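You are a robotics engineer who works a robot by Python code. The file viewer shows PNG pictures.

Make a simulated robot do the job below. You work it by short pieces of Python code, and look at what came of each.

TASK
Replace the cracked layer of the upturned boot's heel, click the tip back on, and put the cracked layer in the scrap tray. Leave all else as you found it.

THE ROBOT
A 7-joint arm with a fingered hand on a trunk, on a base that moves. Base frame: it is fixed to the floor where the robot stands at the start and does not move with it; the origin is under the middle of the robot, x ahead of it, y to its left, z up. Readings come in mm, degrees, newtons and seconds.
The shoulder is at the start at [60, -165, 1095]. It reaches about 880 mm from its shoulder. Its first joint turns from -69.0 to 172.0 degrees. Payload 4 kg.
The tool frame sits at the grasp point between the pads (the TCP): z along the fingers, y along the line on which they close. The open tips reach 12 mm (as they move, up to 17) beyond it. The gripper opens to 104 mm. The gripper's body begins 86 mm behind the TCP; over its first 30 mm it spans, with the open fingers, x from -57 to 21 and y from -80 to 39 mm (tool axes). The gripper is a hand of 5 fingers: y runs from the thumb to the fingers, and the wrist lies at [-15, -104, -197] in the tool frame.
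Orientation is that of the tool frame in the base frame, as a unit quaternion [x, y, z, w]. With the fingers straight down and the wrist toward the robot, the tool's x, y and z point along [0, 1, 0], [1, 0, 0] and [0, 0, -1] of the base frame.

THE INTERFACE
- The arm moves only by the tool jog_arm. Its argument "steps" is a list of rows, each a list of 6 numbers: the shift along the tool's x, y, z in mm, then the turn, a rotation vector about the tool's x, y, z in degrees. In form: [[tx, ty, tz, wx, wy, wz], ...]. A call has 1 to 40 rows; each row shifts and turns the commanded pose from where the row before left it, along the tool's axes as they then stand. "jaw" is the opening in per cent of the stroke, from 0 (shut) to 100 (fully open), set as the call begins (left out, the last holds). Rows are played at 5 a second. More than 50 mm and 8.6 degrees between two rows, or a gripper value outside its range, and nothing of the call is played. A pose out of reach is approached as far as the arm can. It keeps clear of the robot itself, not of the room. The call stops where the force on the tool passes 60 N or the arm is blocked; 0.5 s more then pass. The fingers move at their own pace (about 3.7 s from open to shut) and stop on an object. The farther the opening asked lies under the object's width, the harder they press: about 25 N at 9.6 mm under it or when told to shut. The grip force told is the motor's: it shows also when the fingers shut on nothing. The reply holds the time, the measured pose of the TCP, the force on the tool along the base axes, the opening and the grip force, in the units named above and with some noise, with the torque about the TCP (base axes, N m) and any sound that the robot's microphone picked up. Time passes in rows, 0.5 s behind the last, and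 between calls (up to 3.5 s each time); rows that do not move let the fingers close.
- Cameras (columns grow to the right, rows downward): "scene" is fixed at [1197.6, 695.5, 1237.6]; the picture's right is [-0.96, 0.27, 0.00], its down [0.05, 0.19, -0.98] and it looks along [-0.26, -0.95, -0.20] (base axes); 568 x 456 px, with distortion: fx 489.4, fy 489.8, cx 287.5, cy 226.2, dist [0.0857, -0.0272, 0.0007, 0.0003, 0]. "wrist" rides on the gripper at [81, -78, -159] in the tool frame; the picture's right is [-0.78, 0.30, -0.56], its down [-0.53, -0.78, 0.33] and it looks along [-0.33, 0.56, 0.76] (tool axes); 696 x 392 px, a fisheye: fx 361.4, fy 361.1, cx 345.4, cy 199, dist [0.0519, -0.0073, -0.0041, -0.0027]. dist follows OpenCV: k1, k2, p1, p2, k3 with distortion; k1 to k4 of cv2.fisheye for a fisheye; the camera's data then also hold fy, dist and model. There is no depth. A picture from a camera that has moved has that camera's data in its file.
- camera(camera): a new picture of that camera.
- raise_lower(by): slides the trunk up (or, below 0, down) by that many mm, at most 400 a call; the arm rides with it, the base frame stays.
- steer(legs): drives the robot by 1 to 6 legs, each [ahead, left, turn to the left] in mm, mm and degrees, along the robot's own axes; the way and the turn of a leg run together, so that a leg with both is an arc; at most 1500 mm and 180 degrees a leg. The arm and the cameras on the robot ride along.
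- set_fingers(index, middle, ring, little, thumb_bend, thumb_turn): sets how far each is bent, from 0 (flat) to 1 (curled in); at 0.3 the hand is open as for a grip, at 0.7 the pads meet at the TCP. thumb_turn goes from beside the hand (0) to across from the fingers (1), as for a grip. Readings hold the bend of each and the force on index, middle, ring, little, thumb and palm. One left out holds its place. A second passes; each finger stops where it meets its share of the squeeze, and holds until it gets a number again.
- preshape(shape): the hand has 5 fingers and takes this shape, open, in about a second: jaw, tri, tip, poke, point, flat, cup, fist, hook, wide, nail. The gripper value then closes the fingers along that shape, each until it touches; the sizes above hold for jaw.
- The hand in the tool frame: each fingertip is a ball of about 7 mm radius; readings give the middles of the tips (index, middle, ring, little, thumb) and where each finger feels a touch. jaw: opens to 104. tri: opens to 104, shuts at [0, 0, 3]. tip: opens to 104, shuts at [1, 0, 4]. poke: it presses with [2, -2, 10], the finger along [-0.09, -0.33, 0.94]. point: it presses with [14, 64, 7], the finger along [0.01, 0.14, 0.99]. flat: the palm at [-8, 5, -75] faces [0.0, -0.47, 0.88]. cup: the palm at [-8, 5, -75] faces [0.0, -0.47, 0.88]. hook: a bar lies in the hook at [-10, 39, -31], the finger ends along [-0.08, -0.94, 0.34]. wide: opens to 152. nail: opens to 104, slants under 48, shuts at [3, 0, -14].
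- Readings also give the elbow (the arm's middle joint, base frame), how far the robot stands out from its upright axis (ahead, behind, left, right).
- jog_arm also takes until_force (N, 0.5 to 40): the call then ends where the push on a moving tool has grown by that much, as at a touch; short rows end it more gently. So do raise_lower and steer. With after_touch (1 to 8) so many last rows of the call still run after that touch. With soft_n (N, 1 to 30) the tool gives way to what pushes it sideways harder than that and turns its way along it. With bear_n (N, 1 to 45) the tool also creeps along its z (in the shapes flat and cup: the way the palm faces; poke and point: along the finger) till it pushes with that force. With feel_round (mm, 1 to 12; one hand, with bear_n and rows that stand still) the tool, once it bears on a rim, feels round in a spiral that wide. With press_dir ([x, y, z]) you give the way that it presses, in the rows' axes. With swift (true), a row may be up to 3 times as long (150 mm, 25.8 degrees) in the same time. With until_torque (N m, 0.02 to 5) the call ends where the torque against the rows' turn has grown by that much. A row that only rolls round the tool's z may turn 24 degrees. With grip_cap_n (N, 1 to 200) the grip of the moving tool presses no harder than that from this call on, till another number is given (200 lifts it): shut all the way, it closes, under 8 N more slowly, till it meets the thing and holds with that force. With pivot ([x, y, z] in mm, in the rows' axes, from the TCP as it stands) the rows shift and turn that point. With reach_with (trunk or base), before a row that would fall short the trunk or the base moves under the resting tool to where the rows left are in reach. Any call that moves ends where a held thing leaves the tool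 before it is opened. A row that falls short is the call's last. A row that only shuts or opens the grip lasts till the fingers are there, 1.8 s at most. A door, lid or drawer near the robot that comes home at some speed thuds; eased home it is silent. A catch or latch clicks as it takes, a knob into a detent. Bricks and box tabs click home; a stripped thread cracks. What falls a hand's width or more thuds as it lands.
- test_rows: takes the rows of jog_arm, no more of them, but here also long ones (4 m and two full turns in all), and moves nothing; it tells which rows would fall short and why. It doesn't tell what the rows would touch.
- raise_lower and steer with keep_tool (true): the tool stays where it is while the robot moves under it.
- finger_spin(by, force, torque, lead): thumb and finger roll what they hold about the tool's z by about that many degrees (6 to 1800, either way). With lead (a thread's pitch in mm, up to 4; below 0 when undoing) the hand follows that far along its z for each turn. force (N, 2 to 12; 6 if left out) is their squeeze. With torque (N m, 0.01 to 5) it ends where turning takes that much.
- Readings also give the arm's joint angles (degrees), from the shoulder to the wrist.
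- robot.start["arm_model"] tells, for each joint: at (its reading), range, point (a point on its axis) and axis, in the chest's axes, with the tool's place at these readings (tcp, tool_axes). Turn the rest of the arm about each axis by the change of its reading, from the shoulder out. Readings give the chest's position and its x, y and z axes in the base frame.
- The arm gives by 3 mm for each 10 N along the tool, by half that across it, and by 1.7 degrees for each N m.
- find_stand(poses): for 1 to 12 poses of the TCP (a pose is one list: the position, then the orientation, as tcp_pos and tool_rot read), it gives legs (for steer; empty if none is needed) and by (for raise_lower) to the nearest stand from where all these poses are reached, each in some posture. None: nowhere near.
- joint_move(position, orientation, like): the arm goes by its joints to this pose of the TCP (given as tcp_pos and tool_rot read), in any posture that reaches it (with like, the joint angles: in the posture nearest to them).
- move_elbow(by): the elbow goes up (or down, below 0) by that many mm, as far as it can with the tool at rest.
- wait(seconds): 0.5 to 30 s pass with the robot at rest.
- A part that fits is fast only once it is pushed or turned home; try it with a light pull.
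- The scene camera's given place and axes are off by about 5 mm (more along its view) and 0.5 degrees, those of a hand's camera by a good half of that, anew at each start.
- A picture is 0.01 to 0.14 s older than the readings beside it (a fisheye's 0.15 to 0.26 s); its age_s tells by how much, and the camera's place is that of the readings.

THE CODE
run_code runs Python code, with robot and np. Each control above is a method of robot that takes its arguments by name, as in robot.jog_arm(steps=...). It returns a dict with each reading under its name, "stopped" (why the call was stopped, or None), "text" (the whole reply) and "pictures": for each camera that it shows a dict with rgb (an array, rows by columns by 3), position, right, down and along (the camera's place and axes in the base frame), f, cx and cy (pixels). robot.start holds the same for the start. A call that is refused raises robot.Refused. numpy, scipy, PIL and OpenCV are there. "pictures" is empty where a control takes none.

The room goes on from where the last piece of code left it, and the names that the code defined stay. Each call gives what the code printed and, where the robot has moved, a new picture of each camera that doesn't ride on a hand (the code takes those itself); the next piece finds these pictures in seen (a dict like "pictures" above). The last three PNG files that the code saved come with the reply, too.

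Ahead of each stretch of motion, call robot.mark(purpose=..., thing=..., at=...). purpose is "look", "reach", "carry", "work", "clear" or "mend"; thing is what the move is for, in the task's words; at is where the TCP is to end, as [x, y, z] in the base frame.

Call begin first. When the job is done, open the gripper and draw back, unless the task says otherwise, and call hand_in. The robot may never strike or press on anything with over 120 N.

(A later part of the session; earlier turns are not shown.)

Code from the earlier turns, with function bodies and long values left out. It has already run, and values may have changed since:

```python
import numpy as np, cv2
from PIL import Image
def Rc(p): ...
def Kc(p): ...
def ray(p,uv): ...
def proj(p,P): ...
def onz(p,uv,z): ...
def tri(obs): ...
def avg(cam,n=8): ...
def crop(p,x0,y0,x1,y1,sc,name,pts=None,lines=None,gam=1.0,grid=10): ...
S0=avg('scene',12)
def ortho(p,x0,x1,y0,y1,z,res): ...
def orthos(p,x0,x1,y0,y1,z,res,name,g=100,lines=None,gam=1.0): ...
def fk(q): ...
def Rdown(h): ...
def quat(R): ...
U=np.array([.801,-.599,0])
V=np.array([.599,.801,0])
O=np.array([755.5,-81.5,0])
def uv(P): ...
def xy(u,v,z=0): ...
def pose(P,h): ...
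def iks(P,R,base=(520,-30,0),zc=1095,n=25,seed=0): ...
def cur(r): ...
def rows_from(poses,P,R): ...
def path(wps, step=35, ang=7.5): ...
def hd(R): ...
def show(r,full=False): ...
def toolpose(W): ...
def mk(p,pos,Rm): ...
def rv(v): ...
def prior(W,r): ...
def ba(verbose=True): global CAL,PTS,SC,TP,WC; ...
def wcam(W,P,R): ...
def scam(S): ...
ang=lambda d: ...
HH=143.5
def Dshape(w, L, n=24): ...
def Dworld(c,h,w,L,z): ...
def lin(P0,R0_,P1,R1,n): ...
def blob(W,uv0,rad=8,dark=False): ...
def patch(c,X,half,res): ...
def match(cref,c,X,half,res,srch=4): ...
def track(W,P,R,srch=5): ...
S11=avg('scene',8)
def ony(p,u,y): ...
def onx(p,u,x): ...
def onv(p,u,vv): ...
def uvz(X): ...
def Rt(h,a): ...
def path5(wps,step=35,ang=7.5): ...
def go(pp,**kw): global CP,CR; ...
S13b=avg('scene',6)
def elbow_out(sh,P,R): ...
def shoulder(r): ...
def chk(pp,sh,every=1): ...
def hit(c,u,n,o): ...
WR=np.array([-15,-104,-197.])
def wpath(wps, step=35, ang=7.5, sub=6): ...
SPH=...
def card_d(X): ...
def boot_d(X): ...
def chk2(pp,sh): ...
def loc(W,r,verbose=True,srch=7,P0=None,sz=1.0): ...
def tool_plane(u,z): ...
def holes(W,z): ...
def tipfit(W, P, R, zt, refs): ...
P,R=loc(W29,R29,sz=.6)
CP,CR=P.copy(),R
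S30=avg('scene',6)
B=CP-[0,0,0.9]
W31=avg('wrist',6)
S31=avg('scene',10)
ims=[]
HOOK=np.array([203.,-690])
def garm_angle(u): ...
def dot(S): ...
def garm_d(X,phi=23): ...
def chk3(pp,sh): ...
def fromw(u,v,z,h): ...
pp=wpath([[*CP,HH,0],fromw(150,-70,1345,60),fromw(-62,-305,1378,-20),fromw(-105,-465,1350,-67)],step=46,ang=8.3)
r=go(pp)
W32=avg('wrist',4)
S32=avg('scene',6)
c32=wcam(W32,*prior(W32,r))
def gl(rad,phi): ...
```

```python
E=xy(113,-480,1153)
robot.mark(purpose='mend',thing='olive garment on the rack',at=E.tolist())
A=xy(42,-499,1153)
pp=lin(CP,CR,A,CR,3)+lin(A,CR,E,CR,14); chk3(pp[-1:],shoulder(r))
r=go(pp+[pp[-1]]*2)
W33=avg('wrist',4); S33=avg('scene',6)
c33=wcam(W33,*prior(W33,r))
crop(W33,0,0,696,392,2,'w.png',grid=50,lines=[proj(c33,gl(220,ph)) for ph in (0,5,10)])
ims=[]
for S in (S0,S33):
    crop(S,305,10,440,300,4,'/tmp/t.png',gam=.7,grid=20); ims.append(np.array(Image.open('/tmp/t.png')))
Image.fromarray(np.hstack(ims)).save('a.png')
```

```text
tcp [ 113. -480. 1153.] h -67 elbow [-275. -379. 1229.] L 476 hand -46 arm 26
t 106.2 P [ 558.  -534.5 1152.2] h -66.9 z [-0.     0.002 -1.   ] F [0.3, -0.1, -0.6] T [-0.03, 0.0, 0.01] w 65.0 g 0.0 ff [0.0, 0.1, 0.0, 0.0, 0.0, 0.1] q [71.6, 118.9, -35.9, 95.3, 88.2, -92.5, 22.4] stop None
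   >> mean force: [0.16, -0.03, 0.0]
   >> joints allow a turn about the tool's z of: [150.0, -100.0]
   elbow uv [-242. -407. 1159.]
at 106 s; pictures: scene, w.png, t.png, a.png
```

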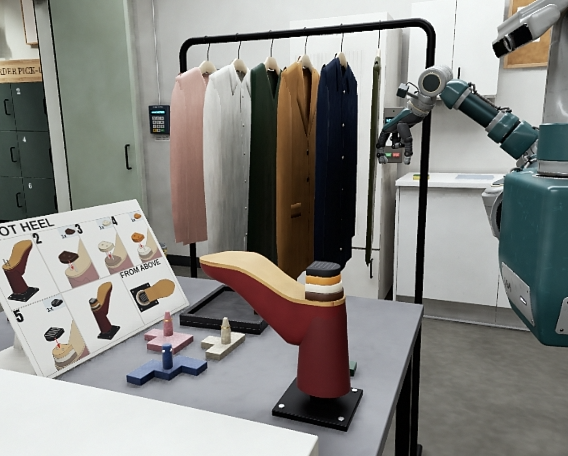

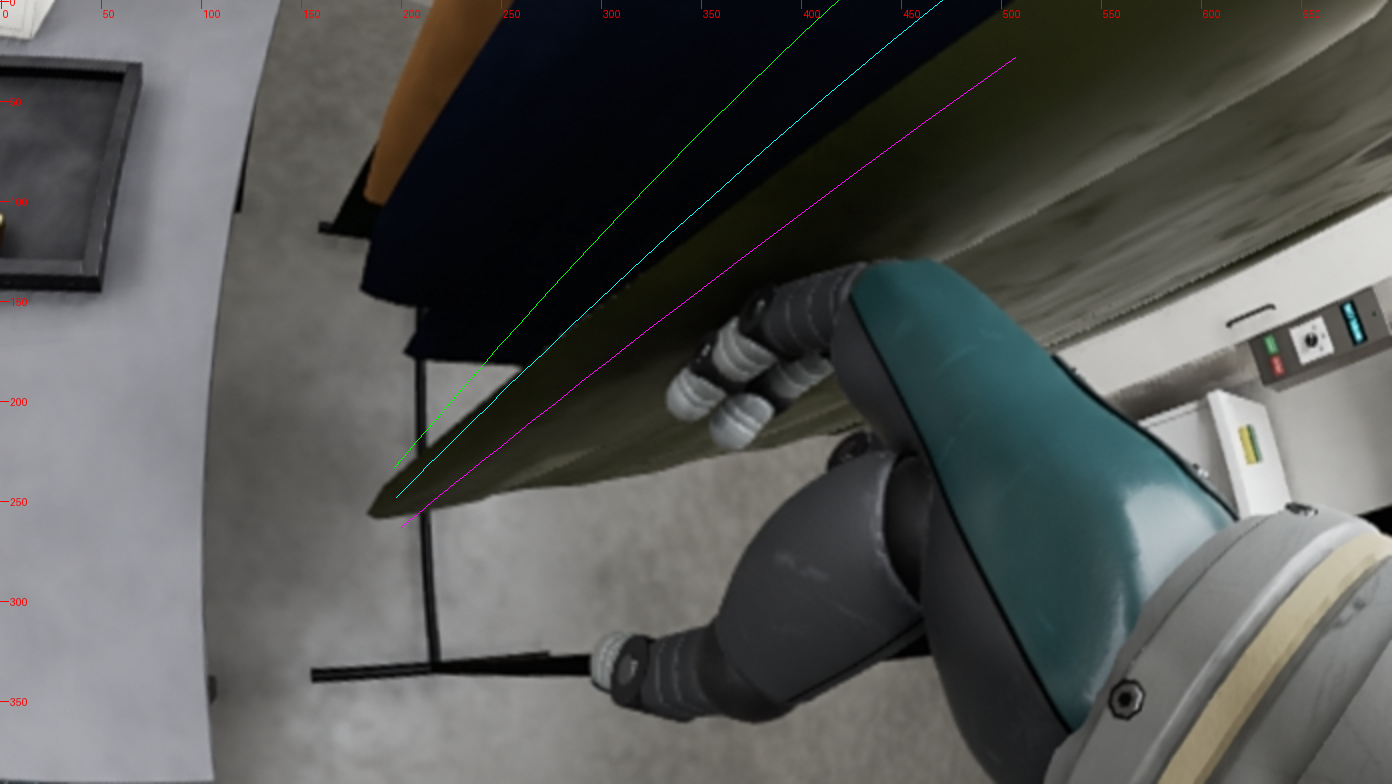

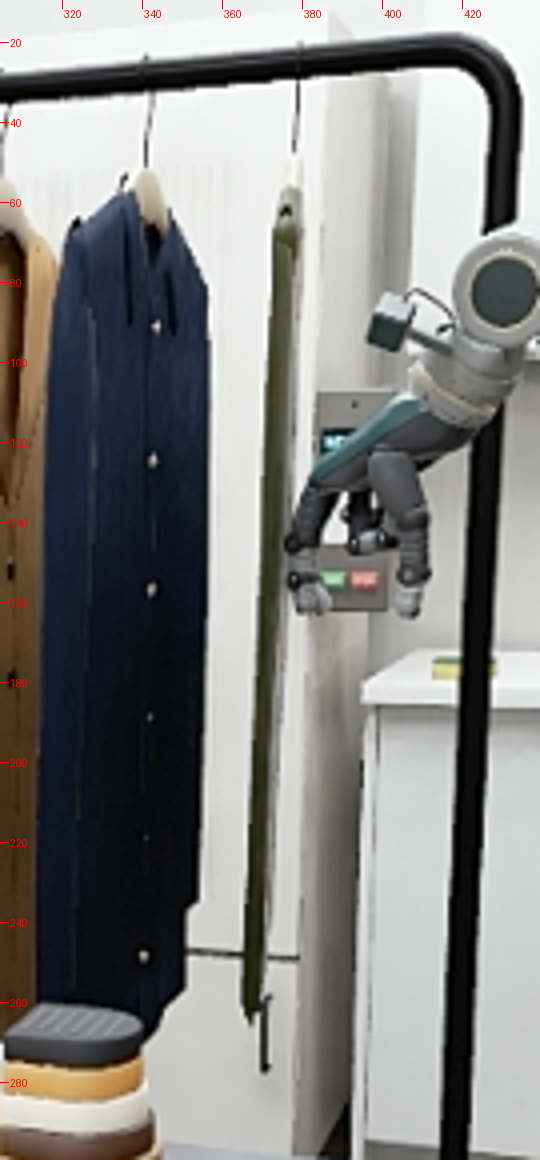

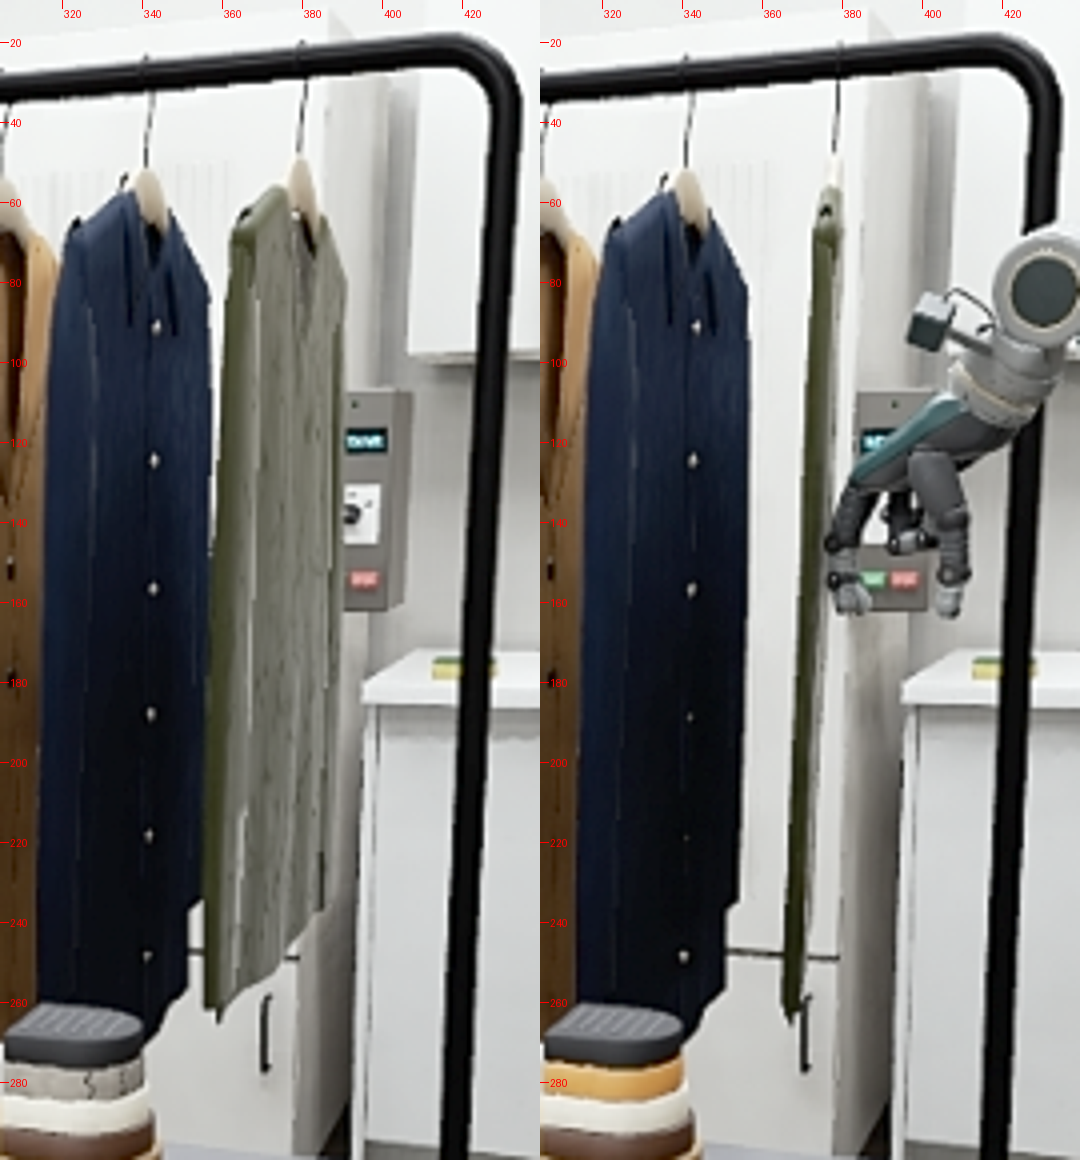

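```python
E=xy(140,-478,1153)
robot.mark(purpose='mend',thing='olive garment on the rack',at=E.tolist())
r=go(lin(CP,CR,E,CR,6))
F=xy(20,-470,1160)
robot.mark(purpose='clear',thing='olive garment on the rack',at=F.tolist())
r=go(lin(CP,CR,F,CR,5),jaw=100)
S34=avg('scene',10)
ims=[]
for S in (S0,S34):
    crop(S,120,10,440,440,3,'/tmp/t.png',gam=.8,grid=20); ims.append(np.array(Image.open('/tmp/t.png')))
Image.fromarray(np.hstack(ims)).save('a.png')
a=S0['rgb'].astype(float); b=S34['rgb'].astype(float); b*=np.median(a[:,:400])/np.median(b[:,:400])
Image.fromarray(np.clip(np.abs(a-b)*3,0,255).astype(np.uint8)).resize((1136,912)).save('d.png')
```

```text
t 107.8 P [ 582.3 -549.4 1151.3] h -66.9 z [-0.     0.002 -1.   ] F [-0.4, 0.2, -0.4] T [-0.02, 0.02, -0.01] w 65.0 g 0.1 ff [0.0, 0.0, 0.1, 0.0, 0.0, 0.0] q [67.8, 115.0, -32.8, 93.0, 86.0, -92.4, 23.8] stop None
   >> joints allow a turn about the tool's z of: [140.0, -100.0]
   elbow uv [-215. -414. 1164.]
t 109.3 P [ 490.8 -469.9 1156.7] h -66.9 z [ 0.002  0.    -1.   ] F [0.0, 0.4, 0.5] T [0.01, 0.02, 0.01] w 95.8 g 0.0 ff [0.0, 0.0, 0.0, 0.0, 0.0, 0.0] q [81.3, 131.1, -39.2, 103.7, 94.9, -96.0, 19.2] stop None
   >> joints allow a turn about the tool's z of: [150.0, -110.0]
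   elbow uv [-314. -386. 1146.]
at 110 s; pictures: scene, t.png, a.png, d.png
```

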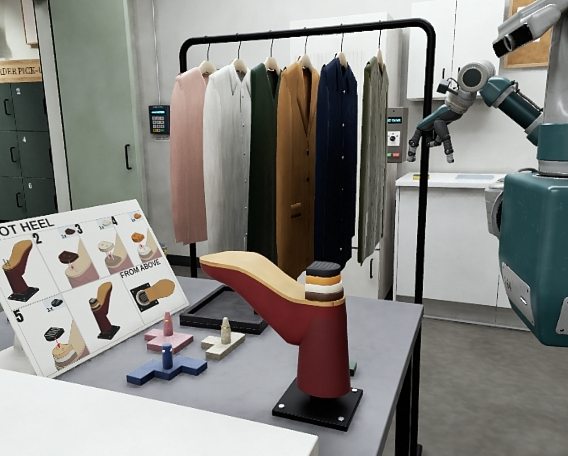

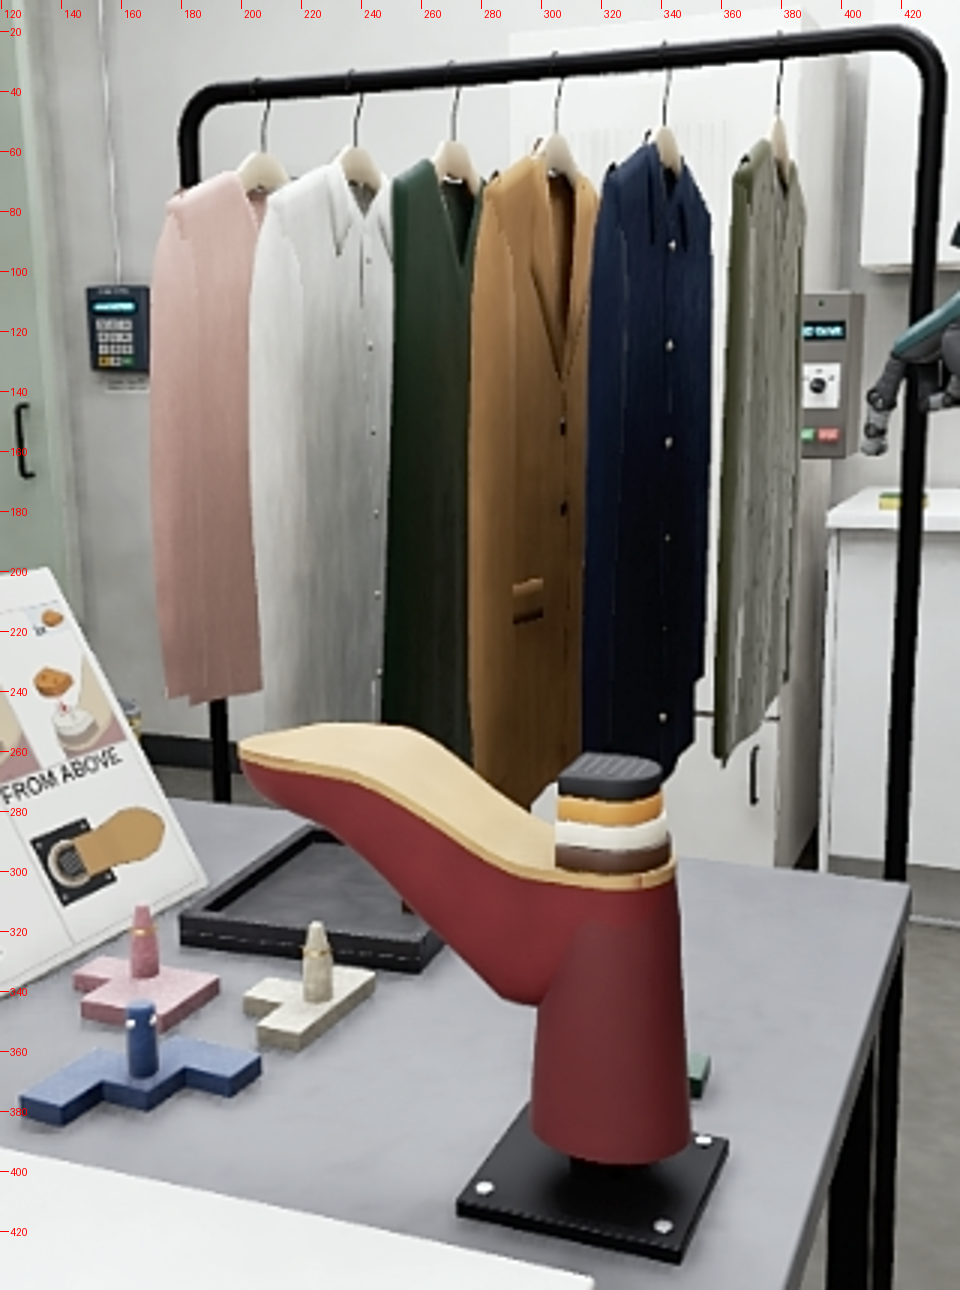

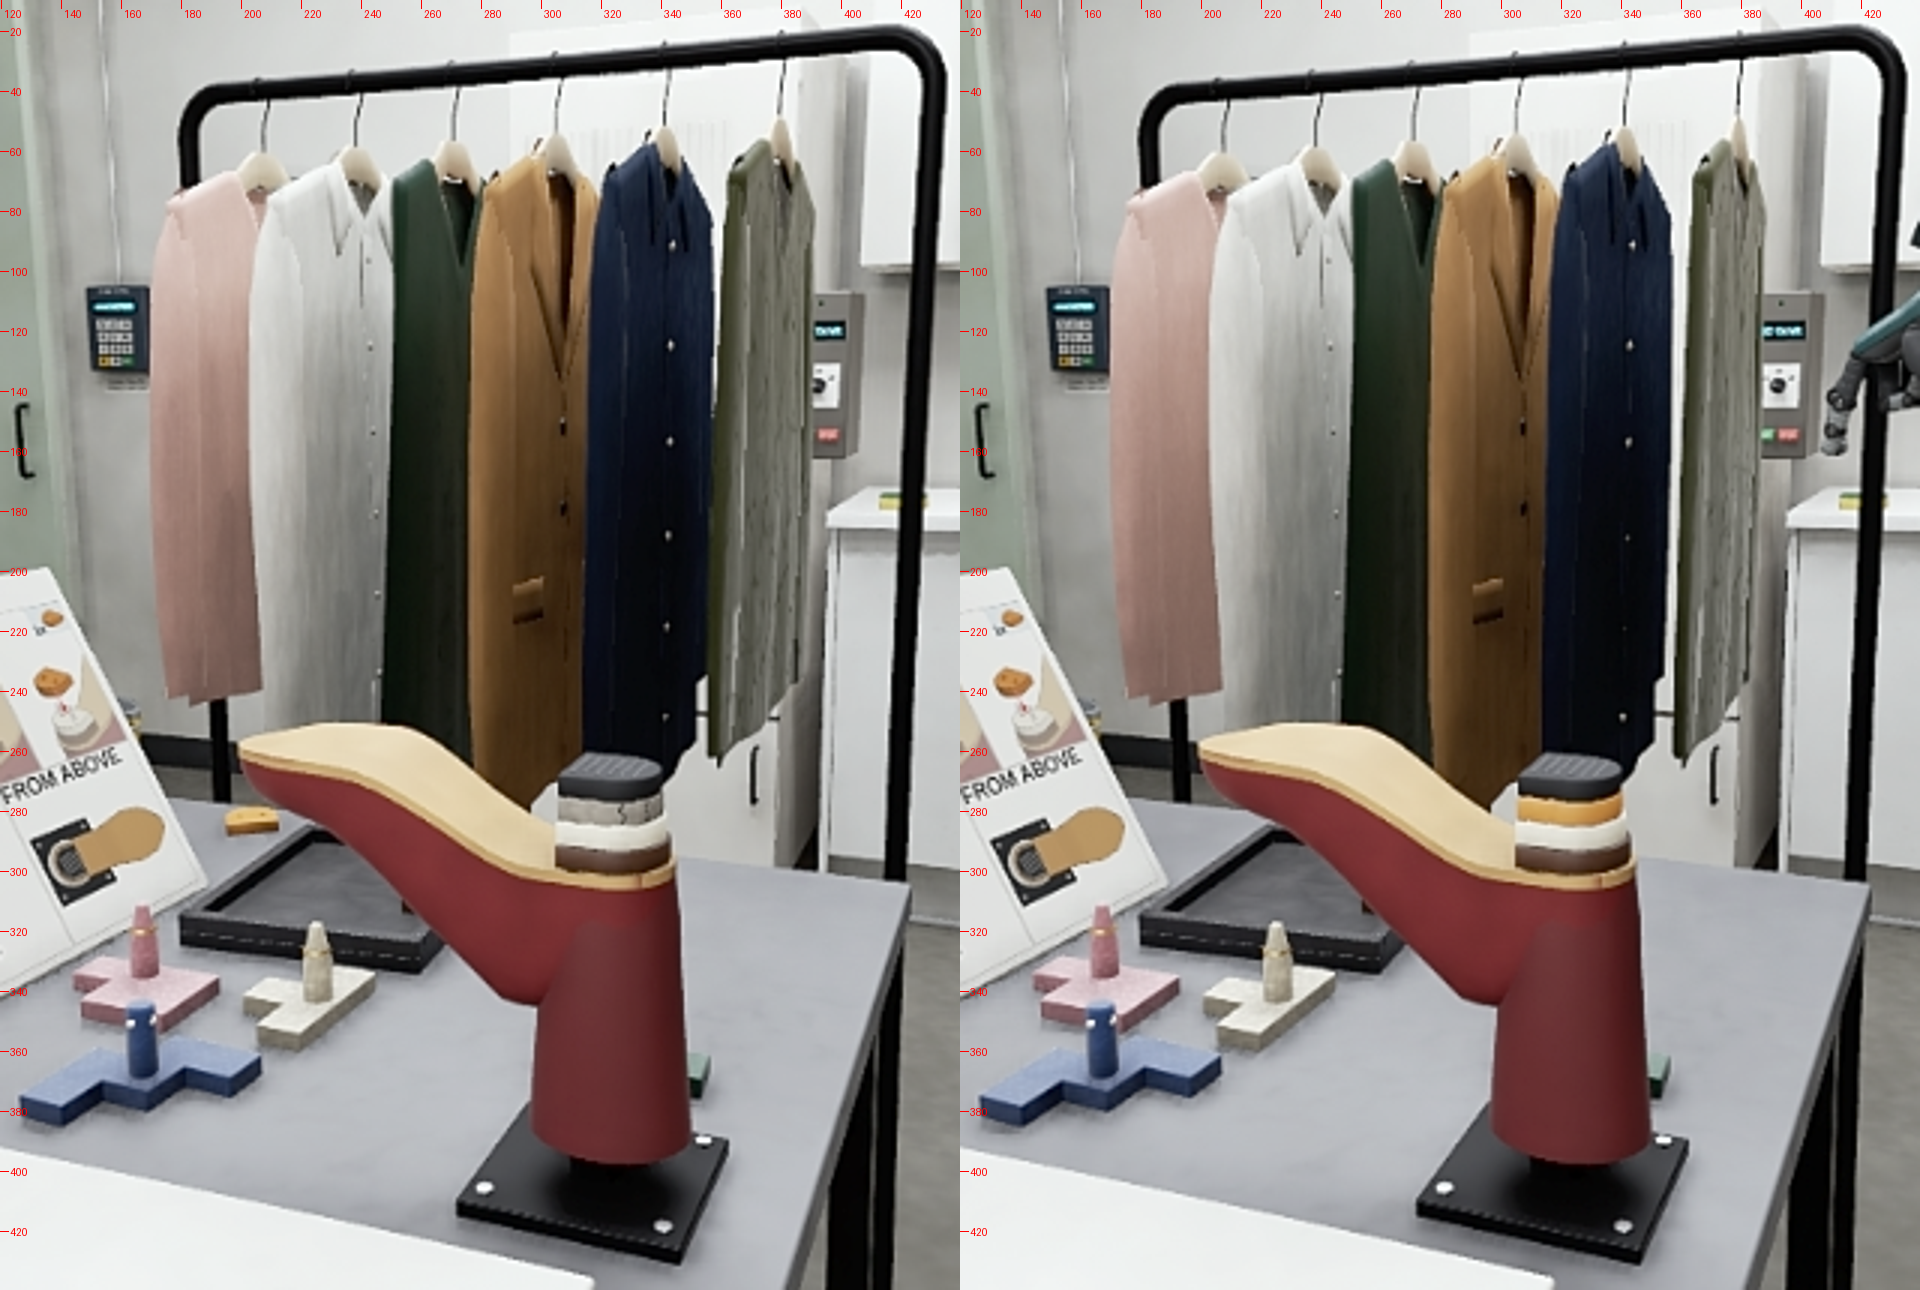

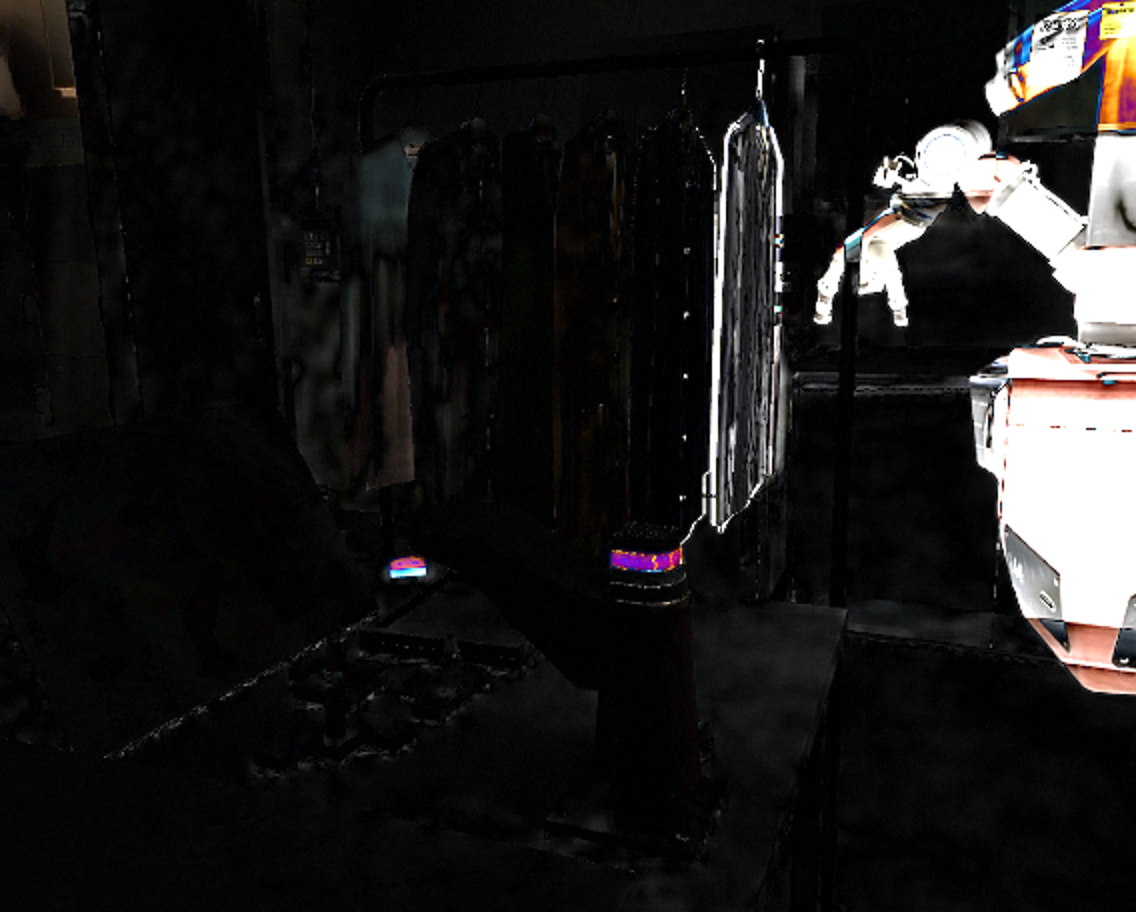

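Request:
hand_in()

```text
Handed in.
```

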